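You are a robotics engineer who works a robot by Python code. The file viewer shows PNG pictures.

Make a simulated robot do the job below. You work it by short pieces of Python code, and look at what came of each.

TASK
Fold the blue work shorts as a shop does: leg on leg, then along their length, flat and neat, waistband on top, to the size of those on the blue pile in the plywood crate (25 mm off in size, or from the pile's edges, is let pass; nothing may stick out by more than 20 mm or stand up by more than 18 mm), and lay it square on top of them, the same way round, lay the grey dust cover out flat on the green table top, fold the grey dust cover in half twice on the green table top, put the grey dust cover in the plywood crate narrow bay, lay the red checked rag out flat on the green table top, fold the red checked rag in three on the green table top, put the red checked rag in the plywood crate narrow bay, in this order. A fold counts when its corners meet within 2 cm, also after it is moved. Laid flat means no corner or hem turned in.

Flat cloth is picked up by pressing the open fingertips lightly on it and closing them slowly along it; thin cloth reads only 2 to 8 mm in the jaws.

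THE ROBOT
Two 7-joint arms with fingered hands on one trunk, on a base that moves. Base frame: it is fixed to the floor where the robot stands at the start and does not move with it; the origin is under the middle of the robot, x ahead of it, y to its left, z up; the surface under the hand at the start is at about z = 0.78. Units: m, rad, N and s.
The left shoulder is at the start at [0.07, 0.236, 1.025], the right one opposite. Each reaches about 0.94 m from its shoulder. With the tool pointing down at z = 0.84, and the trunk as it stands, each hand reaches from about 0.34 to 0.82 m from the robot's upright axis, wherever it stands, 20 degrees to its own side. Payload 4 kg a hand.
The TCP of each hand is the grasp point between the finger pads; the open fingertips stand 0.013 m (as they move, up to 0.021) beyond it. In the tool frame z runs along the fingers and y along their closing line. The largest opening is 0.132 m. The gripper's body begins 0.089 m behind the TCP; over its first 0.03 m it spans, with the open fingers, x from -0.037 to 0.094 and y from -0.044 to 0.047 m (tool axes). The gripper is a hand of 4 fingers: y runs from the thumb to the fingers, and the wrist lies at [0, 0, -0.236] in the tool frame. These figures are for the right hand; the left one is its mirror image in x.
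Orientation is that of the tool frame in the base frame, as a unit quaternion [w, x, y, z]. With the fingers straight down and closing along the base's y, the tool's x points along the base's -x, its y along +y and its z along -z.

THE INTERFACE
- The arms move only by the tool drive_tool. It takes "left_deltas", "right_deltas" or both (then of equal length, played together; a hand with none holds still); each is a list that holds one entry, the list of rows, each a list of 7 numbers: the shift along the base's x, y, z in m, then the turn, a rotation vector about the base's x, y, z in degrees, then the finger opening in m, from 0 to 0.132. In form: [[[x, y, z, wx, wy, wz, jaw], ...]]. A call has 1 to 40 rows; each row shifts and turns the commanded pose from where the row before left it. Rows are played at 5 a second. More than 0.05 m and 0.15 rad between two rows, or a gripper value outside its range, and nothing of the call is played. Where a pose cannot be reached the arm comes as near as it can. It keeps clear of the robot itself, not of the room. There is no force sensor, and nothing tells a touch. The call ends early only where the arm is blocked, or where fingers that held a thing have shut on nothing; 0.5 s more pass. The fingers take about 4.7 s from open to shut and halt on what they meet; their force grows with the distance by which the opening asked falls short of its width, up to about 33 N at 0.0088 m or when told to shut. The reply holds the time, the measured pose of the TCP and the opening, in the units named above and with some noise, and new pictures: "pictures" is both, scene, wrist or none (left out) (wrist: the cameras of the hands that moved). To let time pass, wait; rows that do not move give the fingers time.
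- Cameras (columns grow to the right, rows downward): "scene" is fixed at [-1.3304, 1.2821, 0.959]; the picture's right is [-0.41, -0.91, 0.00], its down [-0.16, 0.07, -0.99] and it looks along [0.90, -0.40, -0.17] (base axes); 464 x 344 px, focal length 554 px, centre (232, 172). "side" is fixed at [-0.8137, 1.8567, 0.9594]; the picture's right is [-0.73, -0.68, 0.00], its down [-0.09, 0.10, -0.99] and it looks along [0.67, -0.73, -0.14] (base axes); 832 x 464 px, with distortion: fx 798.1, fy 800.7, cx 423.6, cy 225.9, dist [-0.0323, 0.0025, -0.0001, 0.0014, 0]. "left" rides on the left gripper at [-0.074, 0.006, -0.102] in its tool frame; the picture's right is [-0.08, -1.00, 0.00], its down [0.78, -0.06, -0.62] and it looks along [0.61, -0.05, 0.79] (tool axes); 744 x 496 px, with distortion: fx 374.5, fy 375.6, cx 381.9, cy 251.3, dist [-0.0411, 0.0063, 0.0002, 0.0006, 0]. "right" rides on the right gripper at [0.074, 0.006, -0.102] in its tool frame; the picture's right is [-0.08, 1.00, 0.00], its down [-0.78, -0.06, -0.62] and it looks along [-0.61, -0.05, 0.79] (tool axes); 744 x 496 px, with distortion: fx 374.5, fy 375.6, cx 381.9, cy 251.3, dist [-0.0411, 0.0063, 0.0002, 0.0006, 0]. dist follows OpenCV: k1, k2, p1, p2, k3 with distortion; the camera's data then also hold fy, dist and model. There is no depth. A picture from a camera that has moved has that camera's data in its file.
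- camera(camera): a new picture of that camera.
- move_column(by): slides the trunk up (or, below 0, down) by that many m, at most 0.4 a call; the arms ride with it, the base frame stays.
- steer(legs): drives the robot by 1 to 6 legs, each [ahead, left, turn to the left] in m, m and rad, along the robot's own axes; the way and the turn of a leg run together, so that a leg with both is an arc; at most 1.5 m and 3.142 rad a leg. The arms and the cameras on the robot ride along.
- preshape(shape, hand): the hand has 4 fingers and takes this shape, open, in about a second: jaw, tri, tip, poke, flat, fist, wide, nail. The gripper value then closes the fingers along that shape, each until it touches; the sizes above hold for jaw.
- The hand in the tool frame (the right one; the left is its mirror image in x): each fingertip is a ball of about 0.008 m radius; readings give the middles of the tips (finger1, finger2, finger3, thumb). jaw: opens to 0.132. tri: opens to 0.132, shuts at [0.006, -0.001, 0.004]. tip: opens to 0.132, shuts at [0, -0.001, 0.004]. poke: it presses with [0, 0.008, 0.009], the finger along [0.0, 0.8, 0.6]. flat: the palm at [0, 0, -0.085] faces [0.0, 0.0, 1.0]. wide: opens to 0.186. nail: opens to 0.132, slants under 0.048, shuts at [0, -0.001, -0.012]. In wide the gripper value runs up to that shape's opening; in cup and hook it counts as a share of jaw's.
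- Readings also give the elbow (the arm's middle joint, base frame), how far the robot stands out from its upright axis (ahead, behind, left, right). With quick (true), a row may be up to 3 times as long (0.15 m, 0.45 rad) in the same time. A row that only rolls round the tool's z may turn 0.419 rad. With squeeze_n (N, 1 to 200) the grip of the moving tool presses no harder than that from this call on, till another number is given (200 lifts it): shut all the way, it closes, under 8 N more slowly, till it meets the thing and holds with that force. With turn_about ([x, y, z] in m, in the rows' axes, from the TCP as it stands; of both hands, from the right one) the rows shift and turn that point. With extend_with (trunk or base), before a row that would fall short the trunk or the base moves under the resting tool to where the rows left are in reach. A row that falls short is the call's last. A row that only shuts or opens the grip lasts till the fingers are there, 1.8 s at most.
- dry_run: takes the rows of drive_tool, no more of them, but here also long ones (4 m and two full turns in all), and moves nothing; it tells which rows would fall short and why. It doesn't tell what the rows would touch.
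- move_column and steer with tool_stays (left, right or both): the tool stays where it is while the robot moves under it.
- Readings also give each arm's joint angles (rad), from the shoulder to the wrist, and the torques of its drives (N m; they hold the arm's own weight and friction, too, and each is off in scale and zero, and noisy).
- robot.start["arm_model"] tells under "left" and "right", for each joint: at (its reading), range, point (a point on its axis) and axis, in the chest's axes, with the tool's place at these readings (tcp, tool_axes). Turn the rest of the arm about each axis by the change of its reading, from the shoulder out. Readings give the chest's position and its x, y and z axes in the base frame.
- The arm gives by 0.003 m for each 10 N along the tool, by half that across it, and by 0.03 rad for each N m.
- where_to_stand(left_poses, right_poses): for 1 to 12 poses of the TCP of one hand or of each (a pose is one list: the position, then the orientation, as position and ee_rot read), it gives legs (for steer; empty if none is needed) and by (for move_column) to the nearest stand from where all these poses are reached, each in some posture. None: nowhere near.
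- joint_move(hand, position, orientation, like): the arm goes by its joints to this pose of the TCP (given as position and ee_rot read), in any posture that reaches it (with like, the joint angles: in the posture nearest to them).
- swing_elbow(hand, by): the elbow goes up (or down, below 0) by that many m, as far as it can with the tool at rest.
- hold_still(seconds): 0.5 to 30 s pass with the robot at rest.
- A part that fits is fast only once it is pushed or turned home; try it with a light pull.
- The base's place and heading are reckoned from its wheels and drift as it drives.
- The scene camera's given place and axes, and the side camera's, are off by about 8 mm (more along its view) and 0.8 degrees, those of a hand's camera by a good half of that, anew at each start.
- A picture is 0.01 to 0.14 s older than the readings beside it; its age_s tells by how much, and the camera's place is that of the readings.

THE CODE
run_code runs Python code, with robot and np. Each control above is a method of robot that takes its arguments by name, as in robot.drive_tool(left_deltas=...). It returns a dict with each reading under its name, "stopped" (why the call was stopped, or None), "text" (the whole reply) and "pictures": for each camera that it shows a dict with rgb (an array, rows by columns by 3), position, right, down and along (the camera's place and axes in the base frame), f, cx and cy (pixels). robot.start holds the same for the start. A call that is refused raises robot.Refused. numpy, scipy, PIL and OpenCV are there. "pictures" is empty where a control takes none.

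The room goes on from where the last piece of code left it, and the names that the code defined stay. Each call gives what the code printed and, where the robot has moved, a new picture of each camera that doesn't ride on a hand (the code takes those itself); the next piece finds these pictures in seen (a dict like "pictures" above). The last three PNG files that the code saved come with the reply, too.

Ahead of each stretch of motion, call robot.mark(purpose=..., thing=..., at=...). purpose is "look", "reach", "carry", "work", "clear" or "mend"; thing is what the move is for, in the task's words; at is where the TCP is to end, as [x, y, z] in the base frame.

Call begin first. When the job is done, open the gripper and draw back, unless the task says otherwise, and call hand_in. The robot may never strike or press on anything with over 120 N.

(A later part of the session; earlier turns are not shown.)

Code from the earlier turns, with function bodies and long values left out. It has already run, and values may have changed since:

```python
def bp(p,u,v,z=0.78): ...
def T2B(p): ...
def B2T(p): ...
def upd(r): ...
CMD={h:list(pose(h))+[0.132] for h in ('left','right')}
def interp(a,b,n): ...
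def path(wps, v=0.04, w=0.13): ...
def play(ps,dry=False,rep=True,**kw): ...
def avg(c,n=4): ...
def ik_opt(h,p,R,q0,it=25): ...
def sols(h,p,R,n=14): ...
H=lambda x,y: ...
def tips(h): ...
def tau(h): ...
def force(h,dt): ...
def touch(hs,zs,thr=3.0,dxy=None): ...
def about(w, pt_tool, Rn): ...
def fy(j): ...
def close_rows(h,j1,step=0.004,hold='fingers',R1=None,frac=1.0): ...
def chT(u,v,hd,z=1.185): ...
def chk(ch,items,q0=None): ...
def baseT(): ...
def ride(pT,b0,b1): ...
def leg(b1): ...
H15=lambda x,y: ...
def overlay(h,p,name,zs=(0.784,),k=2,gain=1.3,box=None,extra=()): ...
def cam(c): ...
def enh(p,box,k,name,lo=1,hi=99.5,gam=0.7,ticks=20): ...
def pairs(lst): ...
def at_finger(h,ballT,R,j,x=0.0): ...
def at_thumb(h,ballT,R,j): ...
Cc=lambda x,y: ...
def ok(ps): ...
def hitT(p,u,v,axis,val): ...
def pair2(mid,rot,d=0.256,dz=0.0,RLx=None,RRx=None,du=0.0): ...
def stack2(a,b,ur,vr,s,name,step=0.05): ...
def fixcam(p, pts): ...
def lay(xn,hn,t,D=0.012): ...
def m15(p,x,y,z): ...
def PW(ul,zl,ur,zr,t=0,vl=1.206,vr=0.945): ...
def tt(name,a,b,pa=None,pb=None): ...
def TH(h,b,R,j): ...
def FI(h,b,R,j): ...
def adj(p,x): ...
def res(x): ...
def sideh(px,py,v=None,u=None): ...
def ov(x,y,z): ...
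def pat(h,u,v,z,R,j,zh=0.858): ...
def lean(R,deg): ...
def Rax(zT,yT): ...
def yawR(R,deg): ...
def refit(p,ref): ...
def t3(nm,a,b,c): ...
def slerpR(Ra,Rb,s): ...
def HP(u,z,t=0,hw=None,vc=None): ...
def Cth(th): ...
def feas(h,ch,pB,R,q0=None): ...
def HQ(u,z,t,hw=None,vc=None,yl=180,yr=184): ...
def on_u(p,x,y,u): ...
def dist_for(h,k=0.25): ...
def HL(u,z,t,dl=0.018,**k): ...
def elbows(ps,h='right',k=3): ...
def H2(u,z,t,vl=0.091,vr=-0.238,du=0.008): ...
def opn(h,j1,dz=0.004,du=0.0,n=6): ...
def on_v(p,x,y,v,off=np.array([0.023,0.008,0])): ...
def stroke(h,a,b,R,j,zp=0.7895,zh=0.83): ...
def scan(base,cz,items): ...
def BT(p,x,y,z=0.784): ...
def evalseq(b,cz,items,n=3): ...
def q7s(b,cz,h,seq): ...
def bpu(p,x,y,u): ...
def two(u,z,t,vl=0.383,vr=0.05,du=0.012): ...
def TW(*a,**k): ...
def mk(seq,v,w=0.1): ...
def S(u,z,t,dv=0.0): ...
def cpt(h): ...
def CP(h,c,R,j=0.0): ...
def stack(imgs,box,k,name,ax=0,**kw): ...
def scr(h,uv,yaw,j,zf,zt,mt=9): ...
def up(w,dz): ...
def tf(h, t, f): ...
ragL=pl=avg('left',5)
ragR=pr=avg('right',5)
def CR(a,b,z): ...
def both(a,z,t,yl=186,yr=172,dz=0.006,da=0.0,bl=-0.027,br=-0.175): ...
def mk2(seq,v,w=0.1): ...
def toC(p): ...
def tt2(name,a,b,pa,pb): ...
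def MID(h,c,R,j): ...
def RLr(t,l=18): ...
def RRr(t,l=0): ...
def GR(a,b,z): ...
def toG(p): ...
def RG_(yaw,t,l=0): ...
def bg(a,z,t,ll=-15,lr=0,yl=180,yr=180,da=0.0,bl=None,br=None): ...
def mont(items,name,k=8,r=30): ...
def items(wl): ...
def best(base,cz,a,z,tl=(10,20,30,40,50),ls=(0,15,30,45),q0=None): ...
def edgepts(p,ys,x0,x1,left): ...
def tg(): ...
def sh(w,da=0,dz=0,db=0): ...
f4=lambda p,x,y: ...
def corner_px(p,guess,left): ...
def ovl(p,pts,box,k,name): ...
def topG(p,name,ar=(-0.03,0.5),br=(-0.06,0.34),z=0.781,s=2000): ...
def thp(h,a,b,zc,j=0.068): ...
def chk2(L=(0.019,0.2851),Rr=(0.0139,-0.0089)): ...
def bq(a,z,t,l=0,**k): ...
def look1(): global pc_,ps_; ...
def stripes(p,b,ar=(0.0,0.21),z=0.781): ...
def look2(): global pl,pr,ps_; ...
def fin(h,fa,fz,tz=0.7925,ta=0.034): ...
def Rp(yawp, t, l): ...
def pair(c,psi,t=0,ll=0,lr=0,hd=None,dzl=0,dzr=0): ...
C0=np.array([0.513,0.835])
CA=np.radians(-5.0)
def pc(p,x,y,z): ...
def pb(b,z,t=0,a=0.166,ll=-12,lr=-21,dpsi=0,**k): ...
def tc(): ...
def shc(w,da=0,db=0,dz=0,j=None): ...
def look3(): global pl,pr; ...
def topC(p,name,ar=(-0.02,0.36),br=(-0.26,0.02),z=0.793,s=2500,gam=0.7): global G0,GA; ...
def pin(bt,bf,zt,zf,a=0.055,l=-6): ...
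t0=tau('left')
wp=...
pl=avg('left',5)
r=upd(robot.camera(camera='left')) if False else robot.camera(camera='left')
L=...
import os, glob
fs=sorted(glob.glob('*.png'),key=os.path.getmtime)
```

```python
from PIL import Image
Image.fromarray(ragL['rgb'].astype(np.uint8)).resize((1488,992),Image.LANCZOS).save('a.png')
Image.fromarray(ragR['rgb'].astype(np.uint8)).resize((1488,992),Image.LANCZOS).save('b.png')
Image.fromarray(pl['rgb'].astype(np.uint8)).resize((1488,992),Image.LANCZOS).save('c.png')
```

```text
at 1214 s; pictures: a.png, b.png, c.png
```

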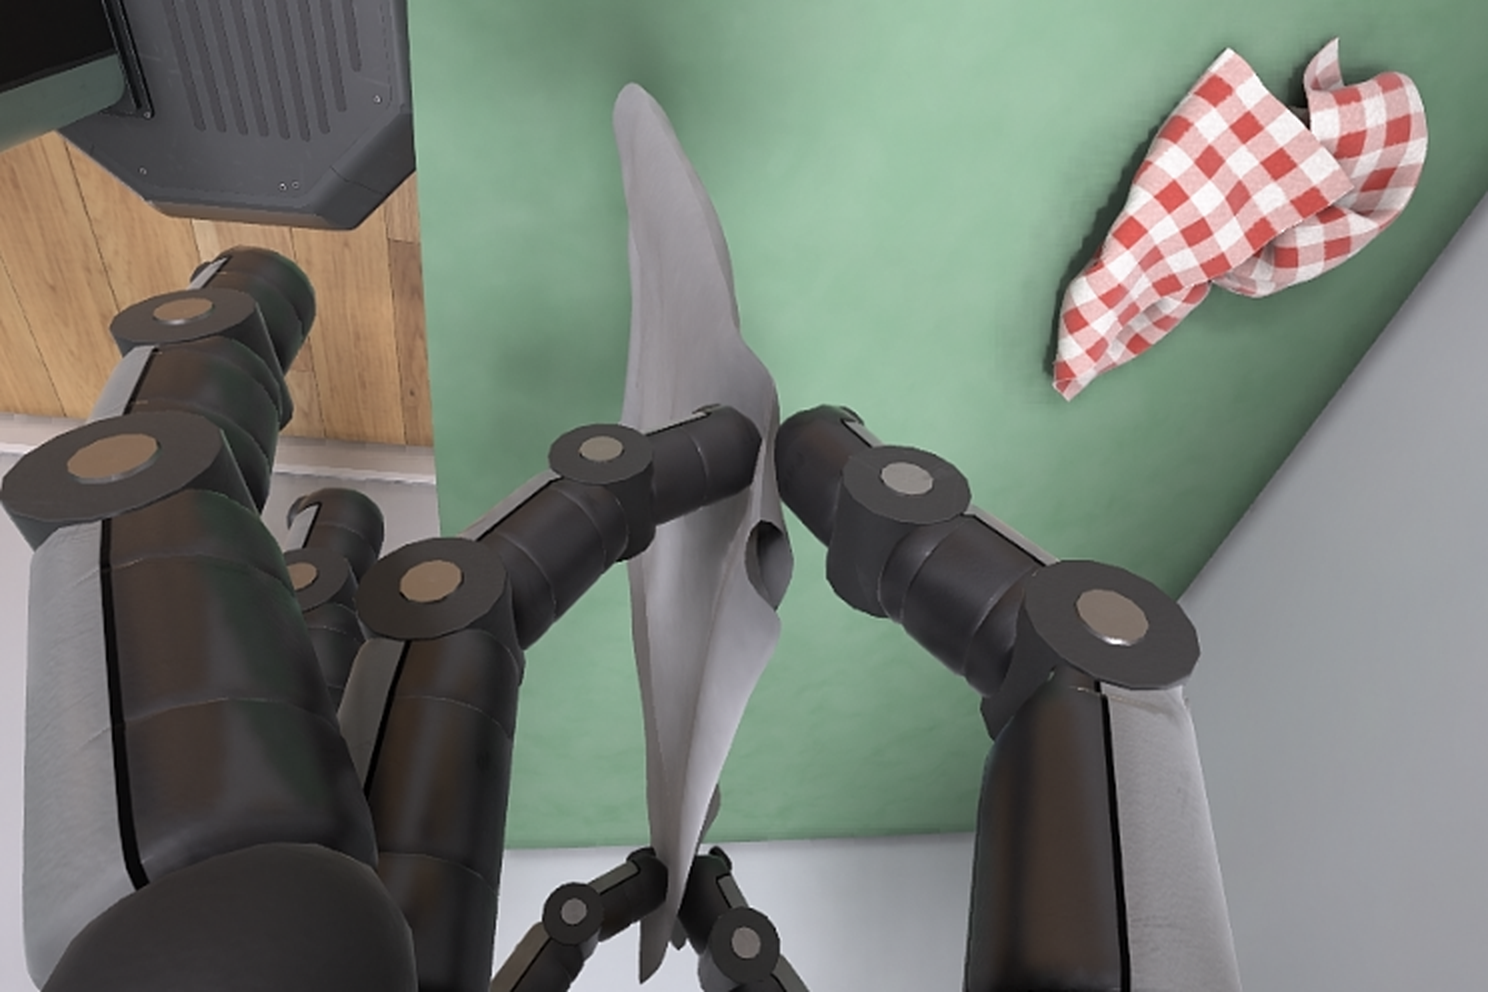

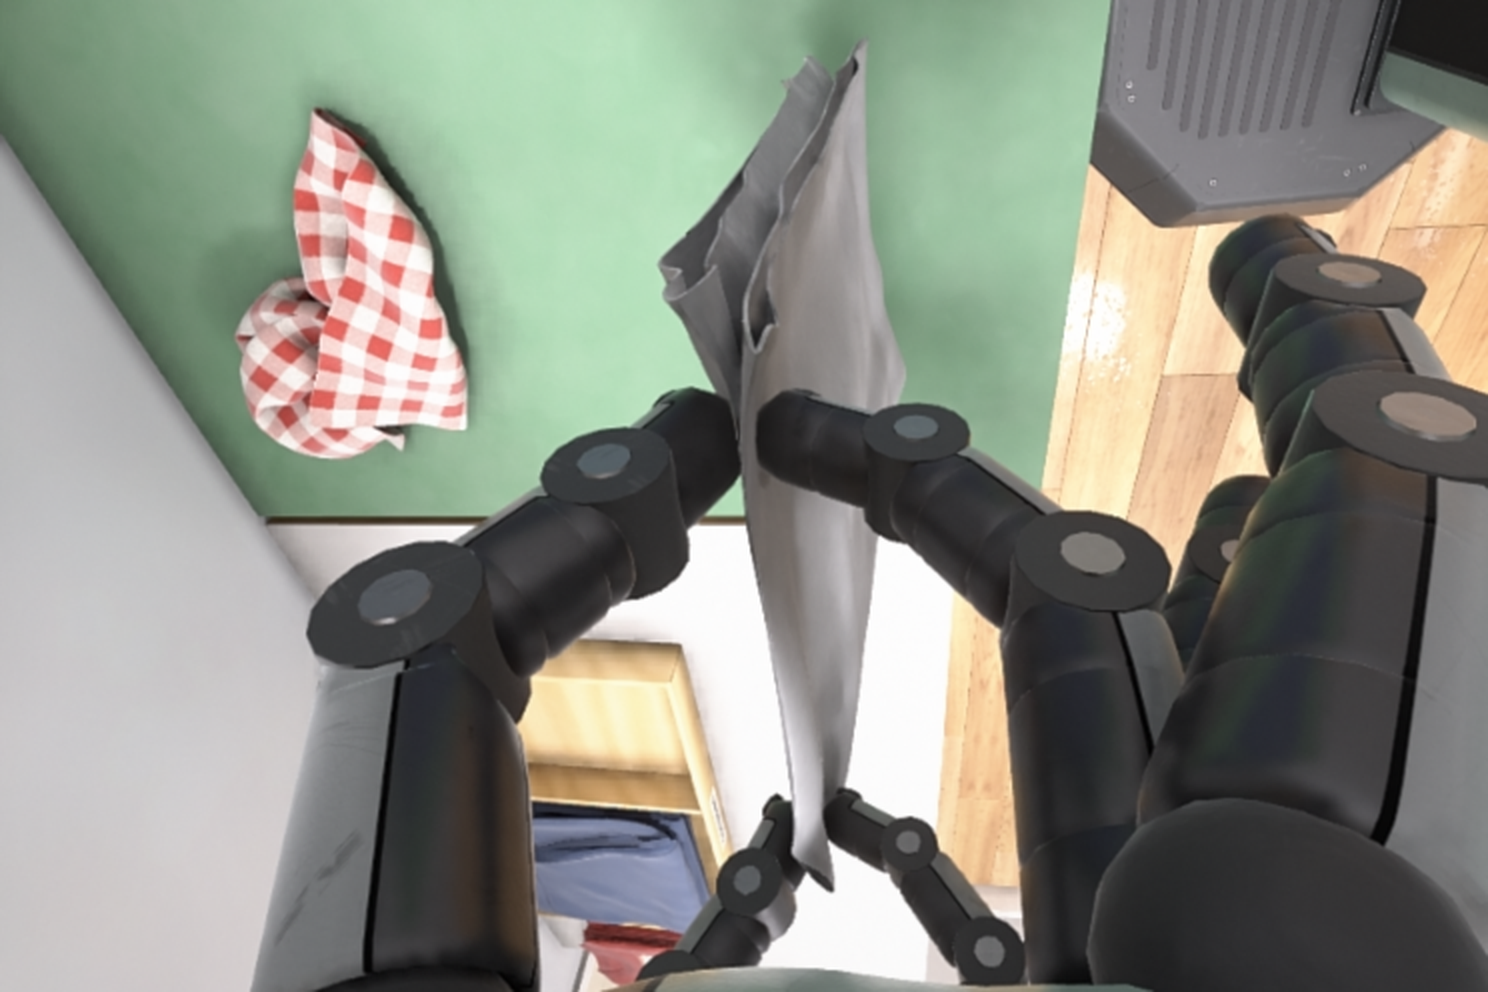

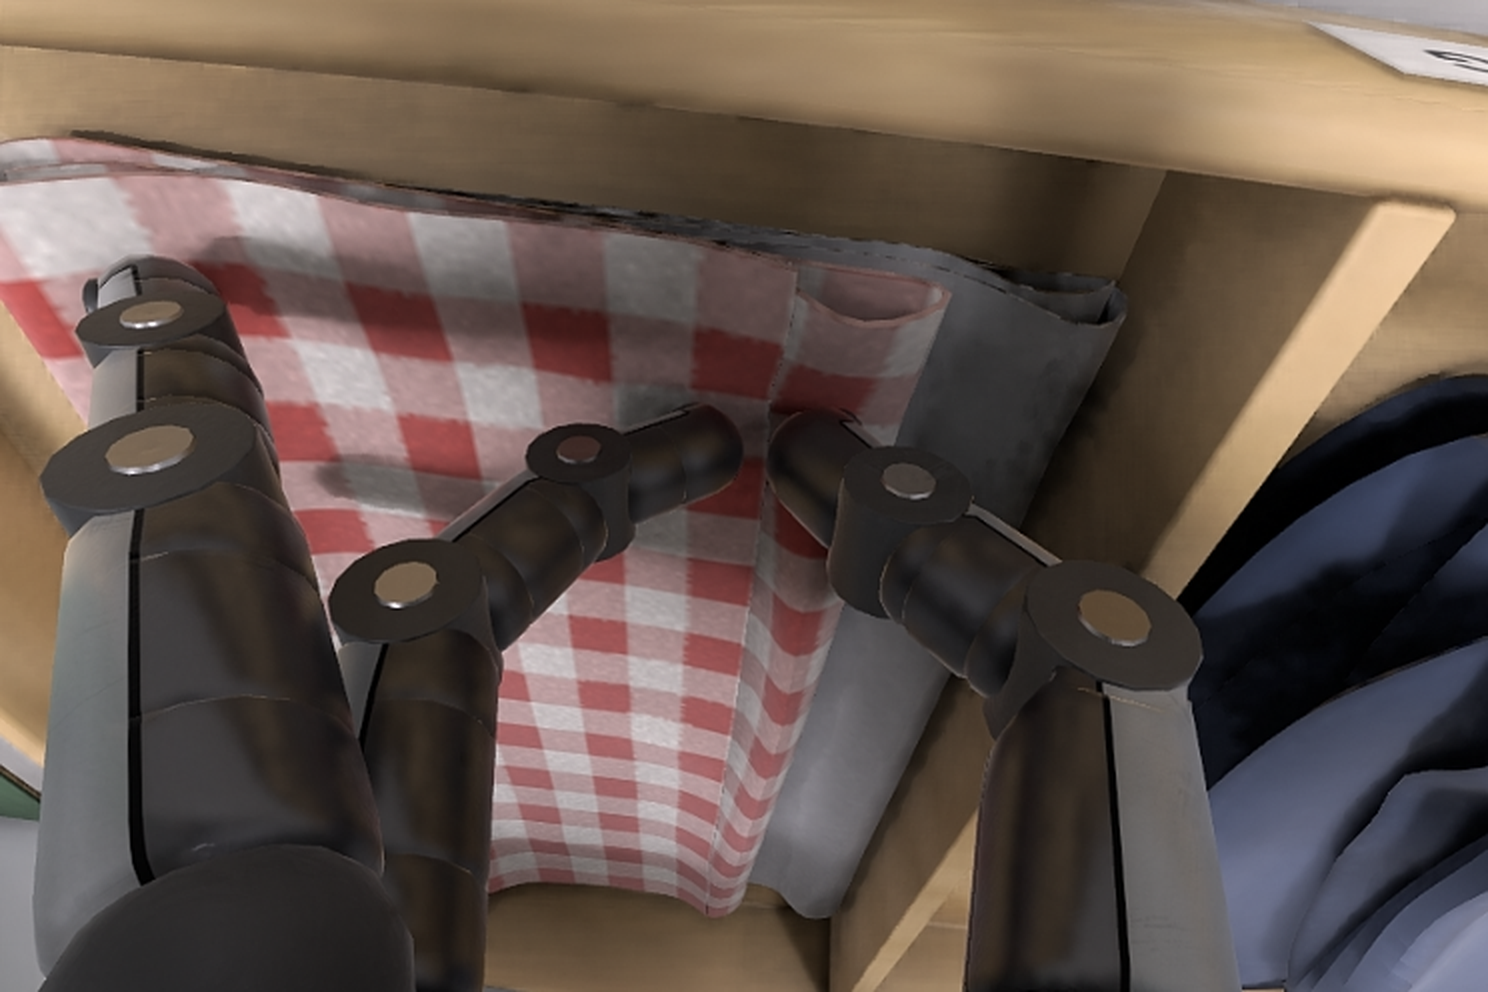

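```python
w=shc(tuple(CMD['left']),dz=0.014)
robot.mark(purpose='mend',thing='red checked rag',at=[float(x) for x in w[0]])
r=play(path({'left':[w]},v=0.005))
tc()
pl=avg('left',5)
Image.fromarray(pl['rgb'].astype(np.uint8)).resize((1488,992),Image.LANCZOS).save('c.png')
```

```text
left pos [0.4002 0.864  0.8185] T [0.5617 0.7688 0.8185] err [-0.3 -0.   0. ] roterr [0.1 0.3 0.1] jaw 0.02 q [ 1.73 -0.01 -2.12  1.55 -0.94  0.07  1.56] elbowT [0.48 1.04 1.27]
t 1215.2 base [-0.1193, 0.858, 0.118] chest [-0.1128, 0.8597, 1.2326]
left [[0.03, -0.162, 0.835], [0.054, -0.079, 0.815], [0.077, -0.162, 0.84], [0.055, -0.043, 0.814]] 0.02
right [[0.281, -0.235, 0.924], [0.276, -0.168, 0.881], [0.237, -0.235, 0.91], [0.283, -0.118, 0.867]] 0.0338
at 1215 s; pictures: scene, side, c.png
```

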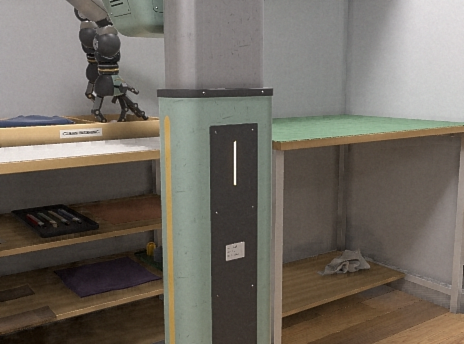

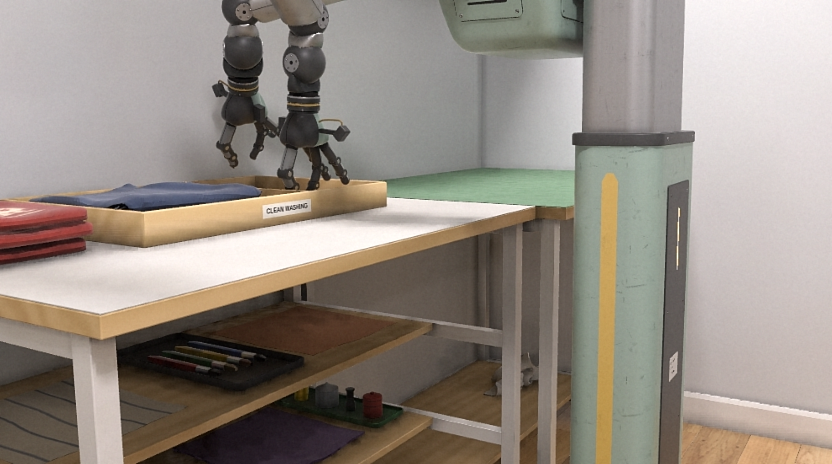

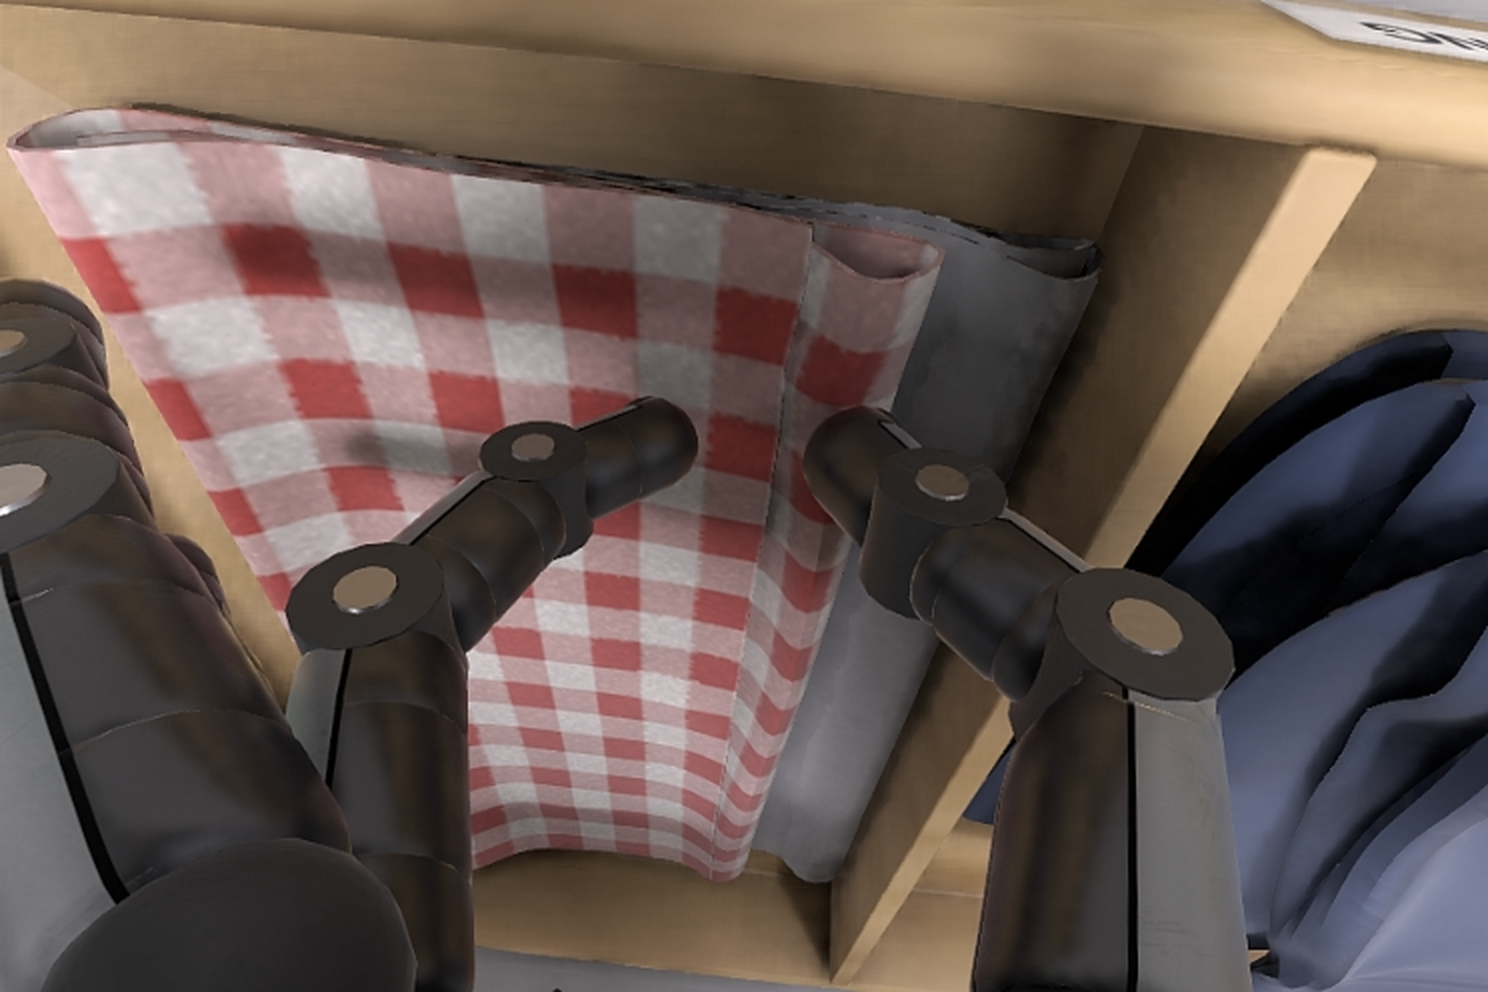

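```python
def pa(p,x,y,a):
    A=np.array(B2T(bp(p,x,y,0.78))); Bq=np.array(B2T(bp(p,x,y,0.83)))
    def tc_(q):
        d=q[:2]-np.array(C0)[:2]; return np.array([d@np.array([np.cos(CA),np.sin(CA)]),d@np.array([-np.sin(CA),np.cos(CA)]),q[2]])
    A,Bq=tc_(A),tc_(Bq); s=(a-A[0])/(Bq[0]-A[0]); return np.round(A+s*(Bq-A),4)
enh(pl,(0,30,200,130),7,'a.png',gam=0.7)
for n,(x,y) in dict(apex2=(5,72),top=(40,76),bot=(50,56),inner=(39,70),mid=(200,80),hem=(406,112),apex1=(470,126),top1=(440,140)).items():
    print(n,pa(pl,x,y,0.019),pc(pl,x,y,0.80))
```

```text
apex2 [ 0.019  -0.1898  0.795 ] [ 0.017 -0.184  0.8  ]
top [ 0.019  -0.1765  0.796 ] [ 0.017 -0.172  0.8  ]
bot [ 0.019  -0.1874  0.7773] [ 0.011 -0.165  0.8  ]
inner [ 0.019  -0.1808  0.7911] [ 0.015 -0.172  0.8  ]
mid [ 0.019  -0.1252  0.7883] [ 0.014 -0.119  0.8  ]
hem [ 0.019  -0.0554  0.7982] [ 0.018 -0.055  0.8  ]
apex1 [ 0.019  -0.036   0.8034] [ 0.02  -0.035  0.8  ]
top1 [ 0.019  -0.0454  0.8145] [ 0.026 -0.044  0.8  ]
at 1215 s; pictures: a.png
```

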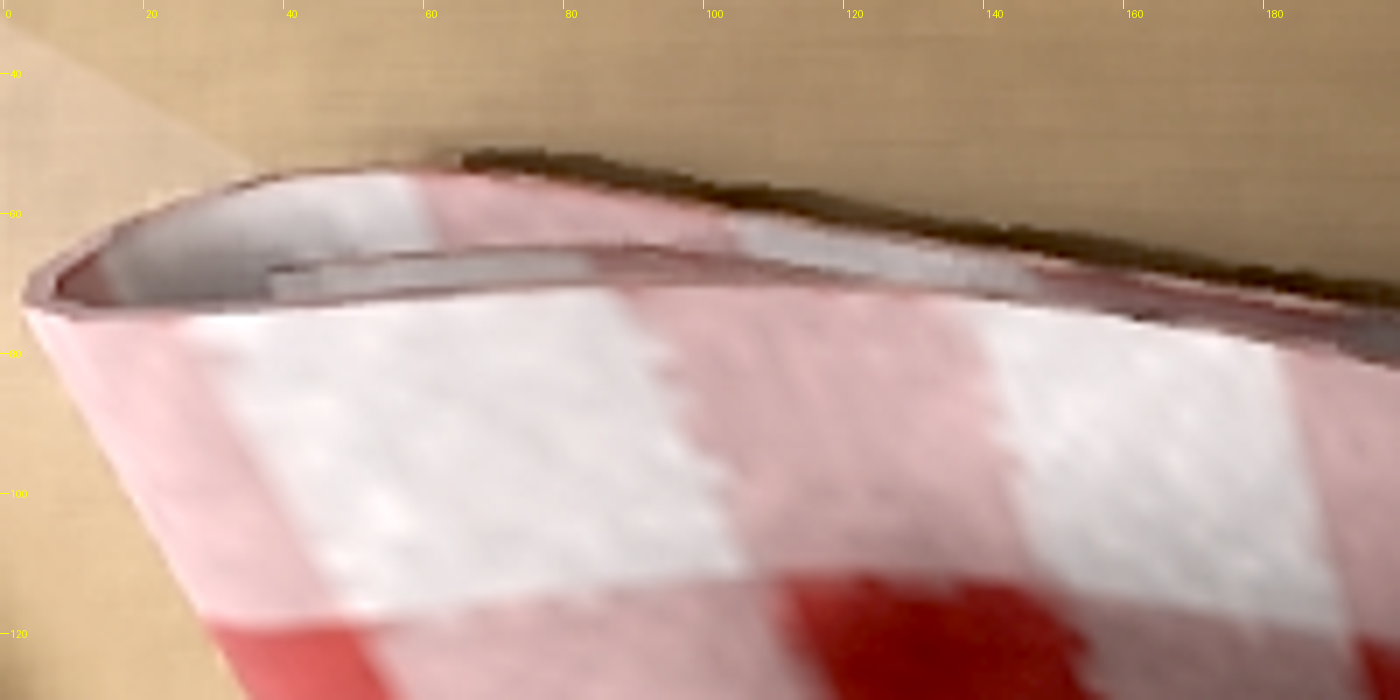

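```python
w1=shc(tuple(CMD['left']),dz=0.025,db=-0.03,j=0.03)
w2=pin(-0.105,-0.183,0.85,0.85,a=0.056,l=0)
ps=path({'left':[w1,w2]},v=0.025)
robot.mark(purpose='mend',thing='red checked rag',at=[float(x) for x in pin(-0.110,-0.197,0.818,0.812,a=0.056,l=0)[0]])
if ok(ps):
    r=play(ps)
    r=upd(robot.preshape(shape='jaw',hand='left')); CMD['left'][2]=0.132
    tc()
    pl=avg('left',5)
    Image.fromarray(pl['rgb'].astype(np.uint8)).resize((1488,992),Image.LANCZOS).save('c.png')
```

```text
left hand would fall short: row 3, 4, 5 (row 3: the arm would meet the other arm; short by 0.018 m and 0.035 rad; the last pose is in reach with the trunk moved by 0.1 m; with extend_with the robot looks for a place from which the rows are in reach)
left fingertips at the last pose, as now bent (base frame): [[0.399, 0.677, 0.868], [0.413, 0.764, 0.849], [0.445, 0.682, 0.868], [0.409, 0.8, 0.851]]
at 1215 s; pictures: scene, side
```

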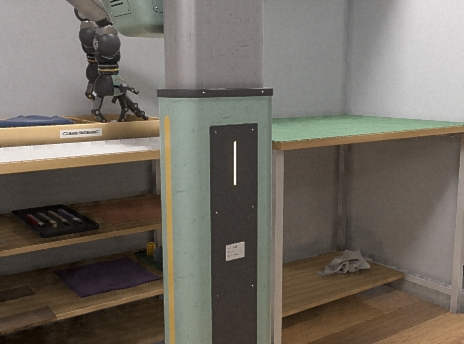

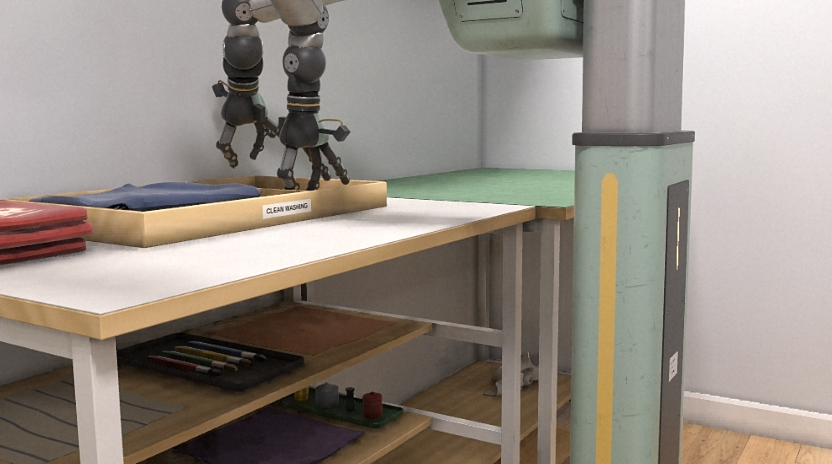

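```python
r1=shc(tuple(CMD['right']),da=-0.008,db=-0.06,dz=0.03)
r2=shc(tuple(CMD['right']),da=-0.02,db=-0.14,dz=0.06)
ps=path({'left':[w1,w2],'right':[r1,r2]},v=0.03)
if ok(ps):
    r=play(ps)
    r=upd(robot.preshape(shape='jaw',hand='left')); CMD['left'][2]=0.132
    tc()
    pl=avg('left',5); pr=avg('right',5)
    Image.fromarray(pl['rgb'].astype(np.uint8)).resize((1488,992),Image.LANCZOS).save('c.png')
    Image.fromarray(pr['rgb'].astype(np.uint8)).resize((1488,992),Image.LANCZOS).save('b.png')
```

```text
every row is in reach
left fingertips at the last pose, as now bent (base frame): [[0.399, 0.677, 0.868], [0.413, 0.764, 0.849], [0.445, 0.682, 0.868], [0.409, 0.8, 0.851]]
right fingertips at the last pose, as now bent (base frame): [[0.64, 0.577, 0.983], [0.628, 0.642, 0.941], [0.596, 0.571, 0.97], [0.63, 0.692, 0.928]]
left pos [0.4107 0.7802 0.8541] T [0.5556 0.6846 0.8541] err [-0.4 -0.7 -0.2] roterr [ 0.1 -0.2 -0.2] jaw 0.059 q [ 1.74 -0.29 -2.07  1.17 -1.1   0.35  1.49] elbowT [0.45 0.94 1.27]
right pos [0.6267 0.6663 0.9381] T [0.7451 0.5306 0.9381] err [-0.3 -0.2 -0.1] roterr [-0.  -0.1  0.1] jaw 0.0338 q [ 1.79  0.4  -2.03  1.22 -1.3  -0.17 -2.2 ] elbowT [0.42 0.49 1.29]
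t 1217.6 base [-0.1193, 0.858, 0.118] chest [-0.1128, 0.8584, 1.2325]
left [[0.032, -0.222, 0.851], [0.055, -0.218, 0.849], [0.079, -0.221, 0.85], [0.056, -0.071, 0.849]] 0.1319
right [[0.261, -0.375, 0.984], [0.255, -0.308, 0.941], [0.217, -0.376, 0.97], [0.262, -0.259, 0.928]] 0.0338
at 1219 s; pictures: scene, side, c.png, b.png
```

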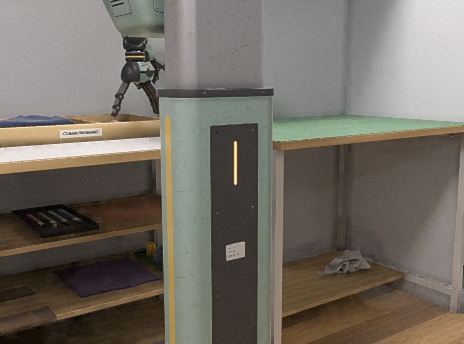

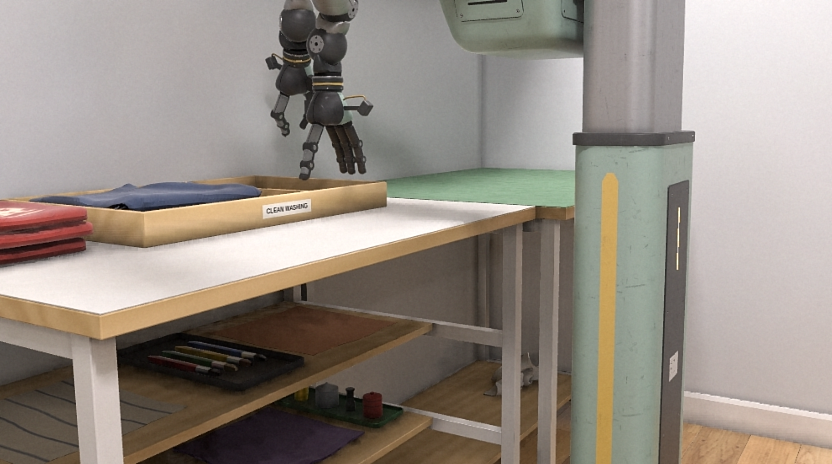

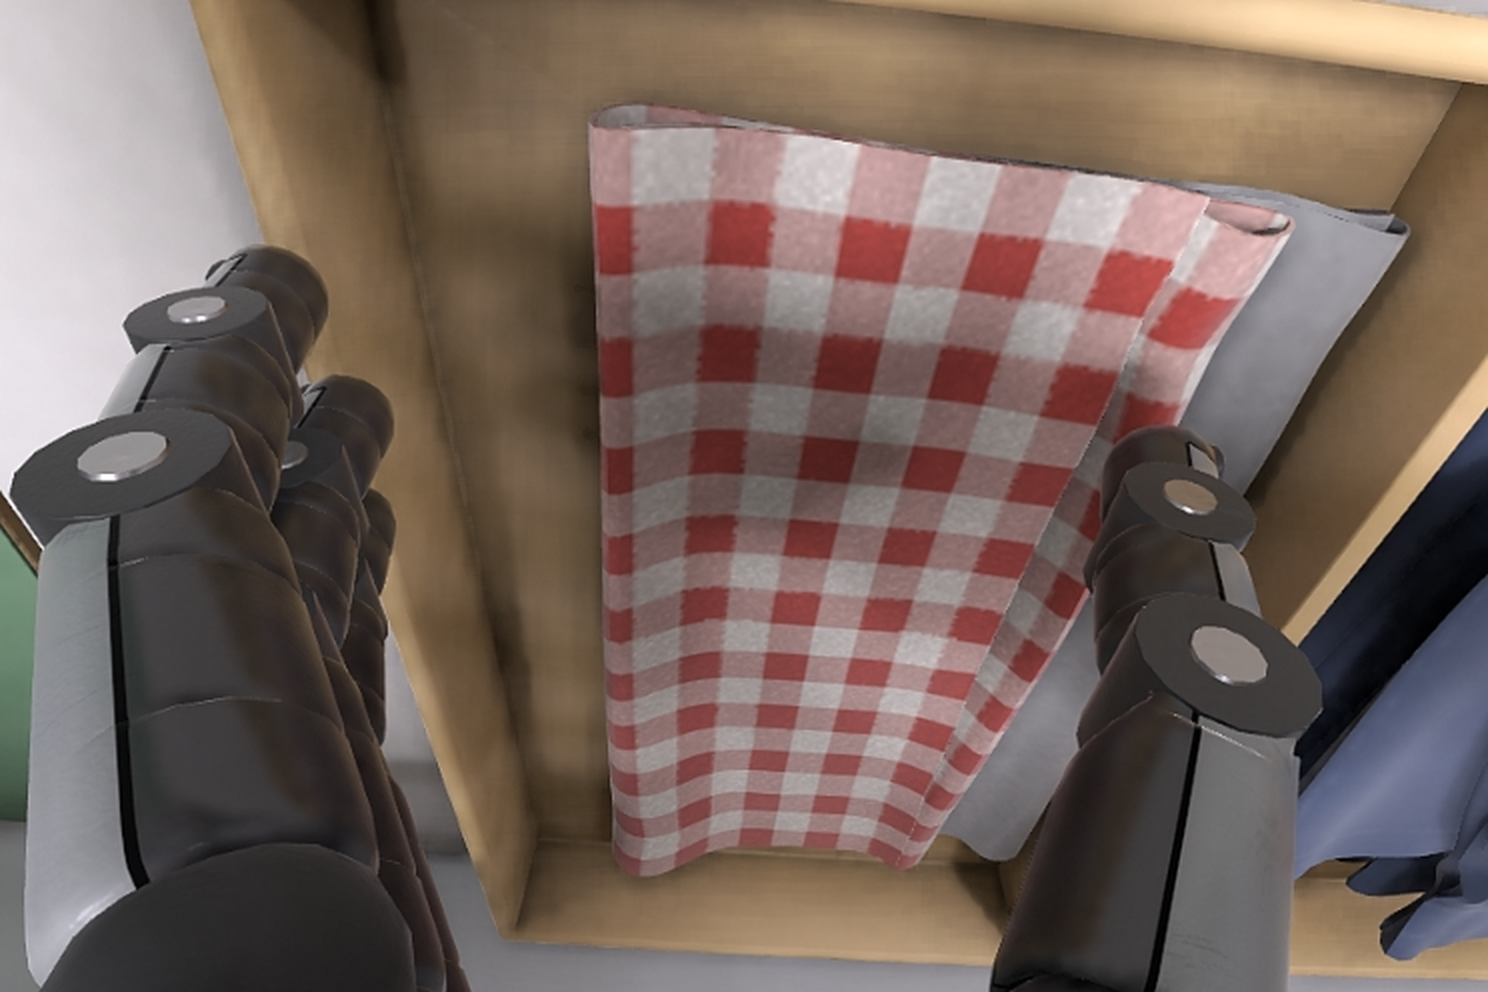

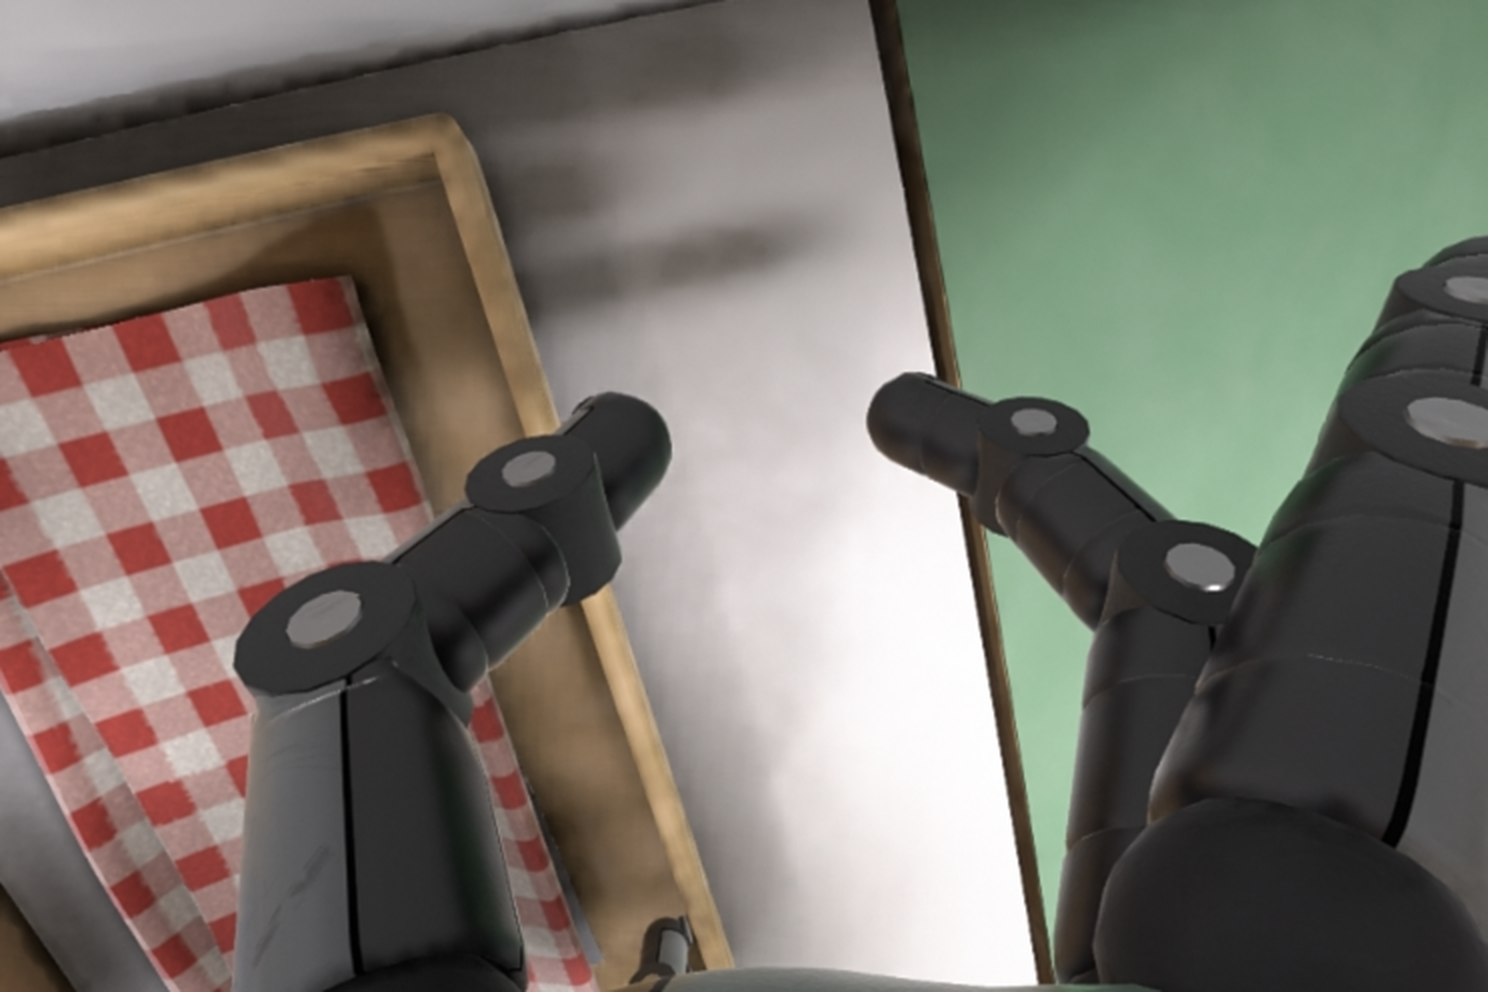

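```python
plJ=pl
for n,(x,y) in dict(apex2=(295,62),e1=(299,150),e2=(302,250),e3=(306,420),wb=(314,64),inner=(313,60),bot=(312,51),hem=(604,99),apex1=(647,112),floor=(215,160)).items():
    print(n,pc(pl,x,y,0.79),pc(pl,x,y,0.80),pc(pl,x,y,0.81))
enh(pl,(270,30,420,110),9,'a.png',gam=0.7)
print(toC(B2T(np.array(pl['position']))))
```

```text
apex2 [ 0.017 -0.183  0.79 ] [ 0.015 -0.181  0.8  ] [ 0.012 -0.179  0.81 ]
e1 [ 0.055 -0.184  0.79 ] [ 0.05  -0.181  0.8  ] [ 0.046 -0.179  0.81 ]
e2 [ 0.114 -0.185  0.79 ] [ 0.106 -0.183  0.8  ] [ 0.098 -0.181  0.81 ]
e3 [ 0.305 -0.194  0.79 ] [ 0.286 -0.191  0.8  ] [ 0.266 -0.188  0.81 ]
wb [ 0.017 -0.175  0.79 ] [ 0.015 -0.173  0.8  ] [ 0.013 -0.172  0.81 ]
inner [ 0.015 -0.176  0.79 ] [ 0.013 -0.174  0.8  ] [ 0.011 -0.172  0.81 ]
bot [ 0.012 -0.176  0.79 ] [ 0.01  -0.174  0.8  ] [ 0.008 -0.172  0.81 ]
hem [ 0.021 -0.052  0.79 ] [ 0.018 -0.058  0.8  ] [ 0.016 -0.064  0.81 ]
apex1 [ 0.024 -0.031  0.79 ] [ 0.022 -0.038  0.8  ] [ 0.019 -0.045  0.81 ]
floor [ 0.063 -0.224  0.79 ] [ 0.058 -0.22   0.8  ] [ 0.053 -0.215  0.81 ]
[-0.018 -0.147  0.955]
at 1219 s; pictures: a.png
```

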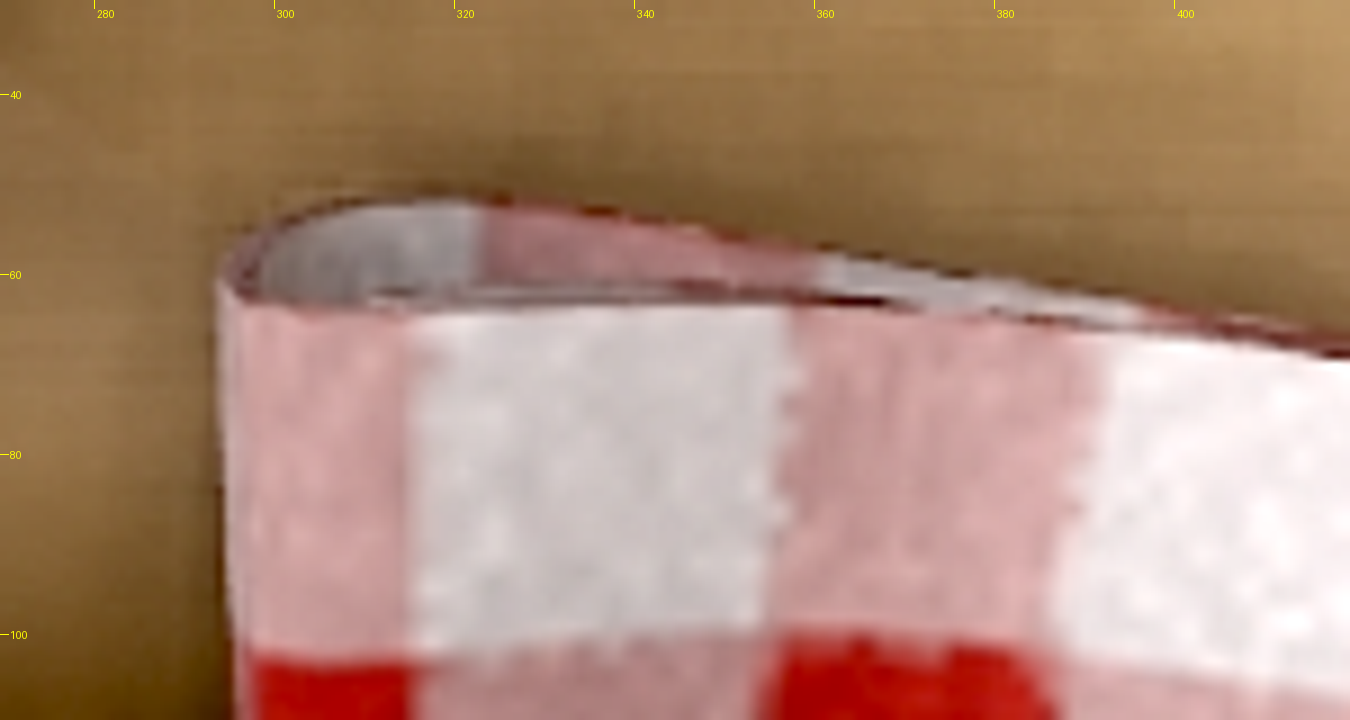

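```python
def pj(bf,zf,zt,sep=0.087,a=0.056):
    return pin(bf+np.sqrt(sep**2-(zt-zf)**2),bf,zt,zf,a=a,l=0)
wA=pj(-0.192,0.822,0.828); wB=pj(-0.190,0.809,0.816)
ps={'left':interp(tuple(CMD['left']),wA,13)+interp(wA,wB,3)}
if ok(ps):
    r=play(ps); tc(); t0=tau('left')
    pl=avg('left',5)
    enh(pl,(140,40,744,300),2.5,'a.png',gam=0.7)
```

```text
every row is in reach
left fingertips at the last pose, as now bent (base frame): [[0.396, 0.701, 0.807], [0.418, 0.706, 0.806], [0.442, 0.706, 0.807], [0.402, 0.852, 0.817]]
left pos [0.4103 0.7774 0.8166] T [0.5547 0.6819 0.8166] err [-1.1 -0.6 -0. ] roterr [-0.2  0.1  0.1] jaw 0.0693 q [ 1.6  -0.39 -2.08  0.95 -1.21  0.3   1.38] elbowT [0.44 0.91 1.23]
t 1222.9 base [-0.1193, 0.858, 0.118] chest [-0.1127, 0.8582, 1.2343]
left [[0.032, -0.191, 0.81], [0.055, -0.191, 0.809], [0.079, -0.191, 0.809], [0.055, -0.104, 0.815]] 0.0693
right [[0.261, -0.375, 0.984], [0.255, -0.308, 0.941], [0.217, -0.376, 0.97], [0.262, -0.259, 0.928]] 0.0338
Traceback (most recent call last):
  File "code489", line 8, in <module>
    enh(pl,(140,40,744,300),2.5,'a.png',gam=0.7)
    ~~~^^^^^^^^^^^^^^^^^^^^^^^^^^^^^^^^^^^^^^^^^
  File "code42", line 5, in enh
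    l,h=np.percentile(sub,lo),np.percentile(sub,hi); q=dict(p); q['rgb']=(np.clip((a-l)/(h-l),0,1)**gam*255).astype(np.uint8); crop(q,name,box,k,1.0,ticks)
                                                                                                                               ~~~~^^^^^^^^^^^^^^^^^^^^^^^^
  File "code7", line 7, in crop
    im=Image.fromarray(a).crop(box); im=im.resize((im.width*k,im.height*k),Image.BICUBIC); d=ImageDraw.Draw(im)
                                        ~~~~~~~~~^^^^^^^^^^^^^^^^^^^^^^^^^^^^^^^^^^^^^^^^
TypeError: 'float' object cannot be interpreted as an integer
at 1223 s; pictures: scene, side
```

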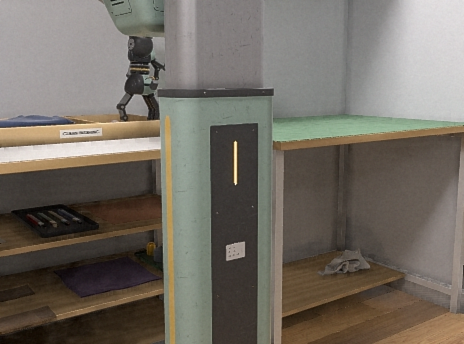

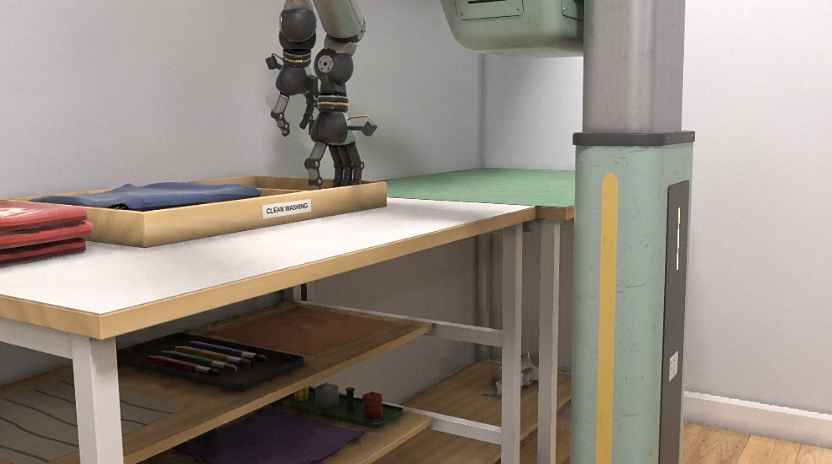

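```python
def lookL(name='a.png'):
    global pl
    pl=avg('left',5); enh(pl,(140,40,744,300),3,name,gam=0.7)
enh(pl,(140,40,744,300),3,'a.png',gam=0.7); plK=pl
```

```text
at 1223 s; pictures: a.png
```

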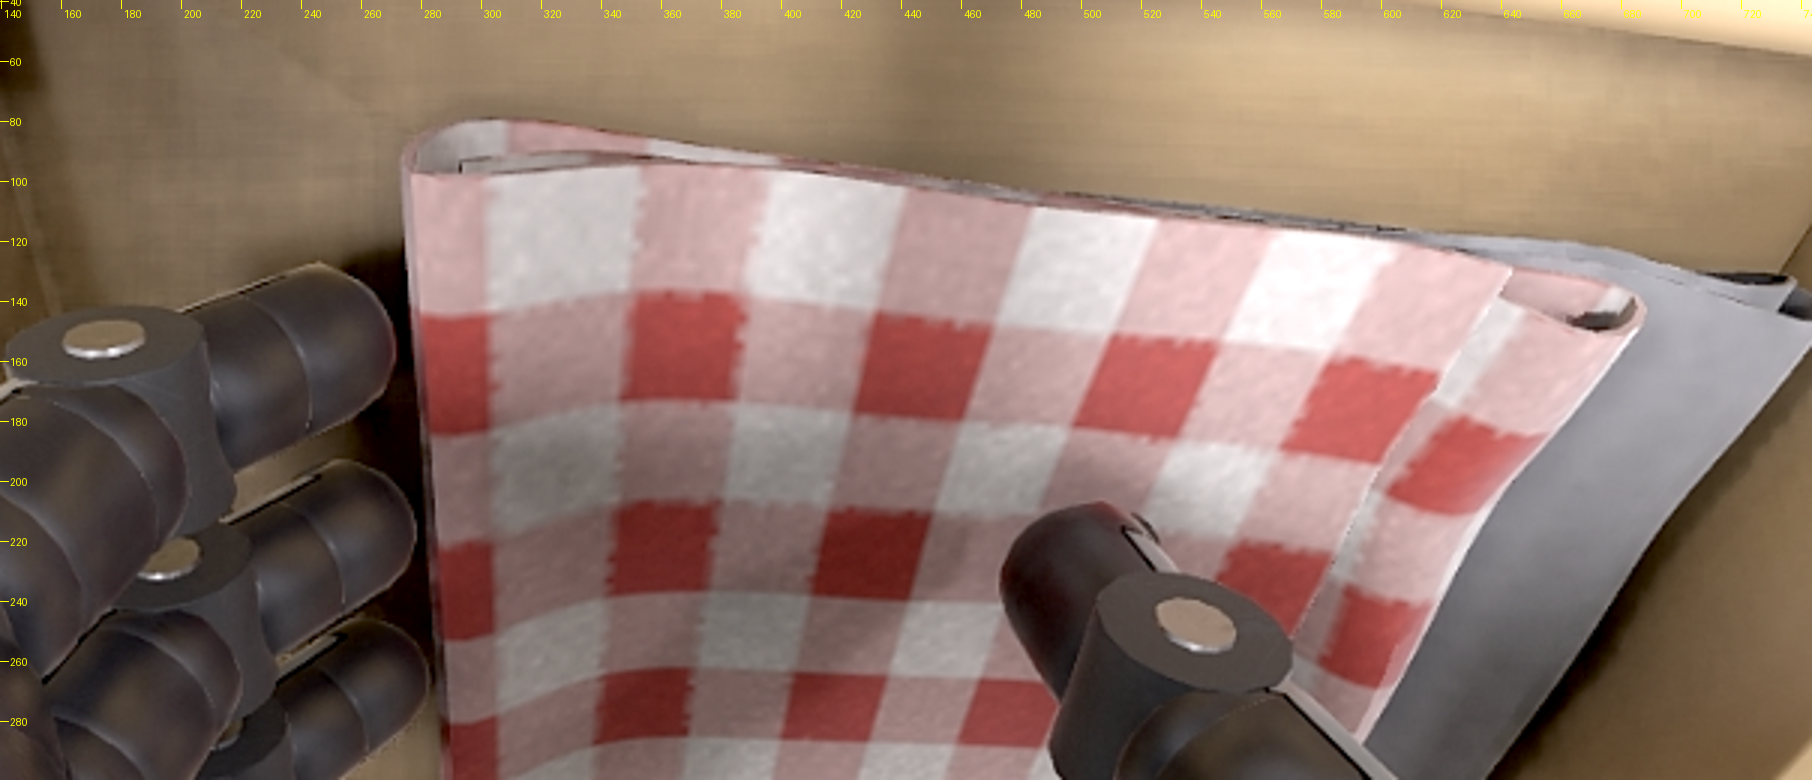

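```python
wC=pj(-0.185,0.8075,0.815); wD=pj(-0.175,0.807,0.815)
robot.mark(purpose='mend',thing='red checked rag',at=[float(x) for x in wD[0]])
ps=path({'left':[wC,wD]},v=0.003)
r=play(ps); tc(); print(force('left',tau('left')-t0))
for n,(x,y,z) in dict(apex2=(275,92,0.8),hem=(643,129,0.795),apex1=(687,144,0.797),inner=(293,94,0.797),u10=(309,80,0.79)).items(): print(n,pc(plK,x,y,z))
lookL()
```

```text
left pos [0.4086 0.793  0.8156] T [0.5561 0.6976 0.8156] err [-1.2  0.2  0.5] roterr [0.2 0.  0. ] jaw 0.0695 q [ 1.61 -0.36 -2.08  1.   -1.22  0.28  1.39] elbowT [0.44 0.92 1.23]
t 1224.5 base [-0.1193, 0.858, 0.118] chest [-0.1128, 0.858, 1.2343]
left [[0.032, -0.175, 0.808], [0.055, -0.175, 0.808], [0.079, -0.175, 0.807], [0.055, -0.089, 0.815]] 0.0695
right [[0.261, -0.375, 0.984], [0.255, -0.309, 0.941], [0.217, -0.376, 0.97], [0.262, -0.259, 0.928]] 0.0338
[ 0.1547 -0.5162  1.5674]
apex2 [ 0.014 -0.18   0.8  ]
hem [ 0.02  -0.055  0.795]
apex1 [ 0.023 -0.037  0.797]
inner [ 0.016 -0.176  0.797]
u10 [ 0.013 -0.171  0.79 ]
at 1225 s; pictures: scene, side, a.png
```

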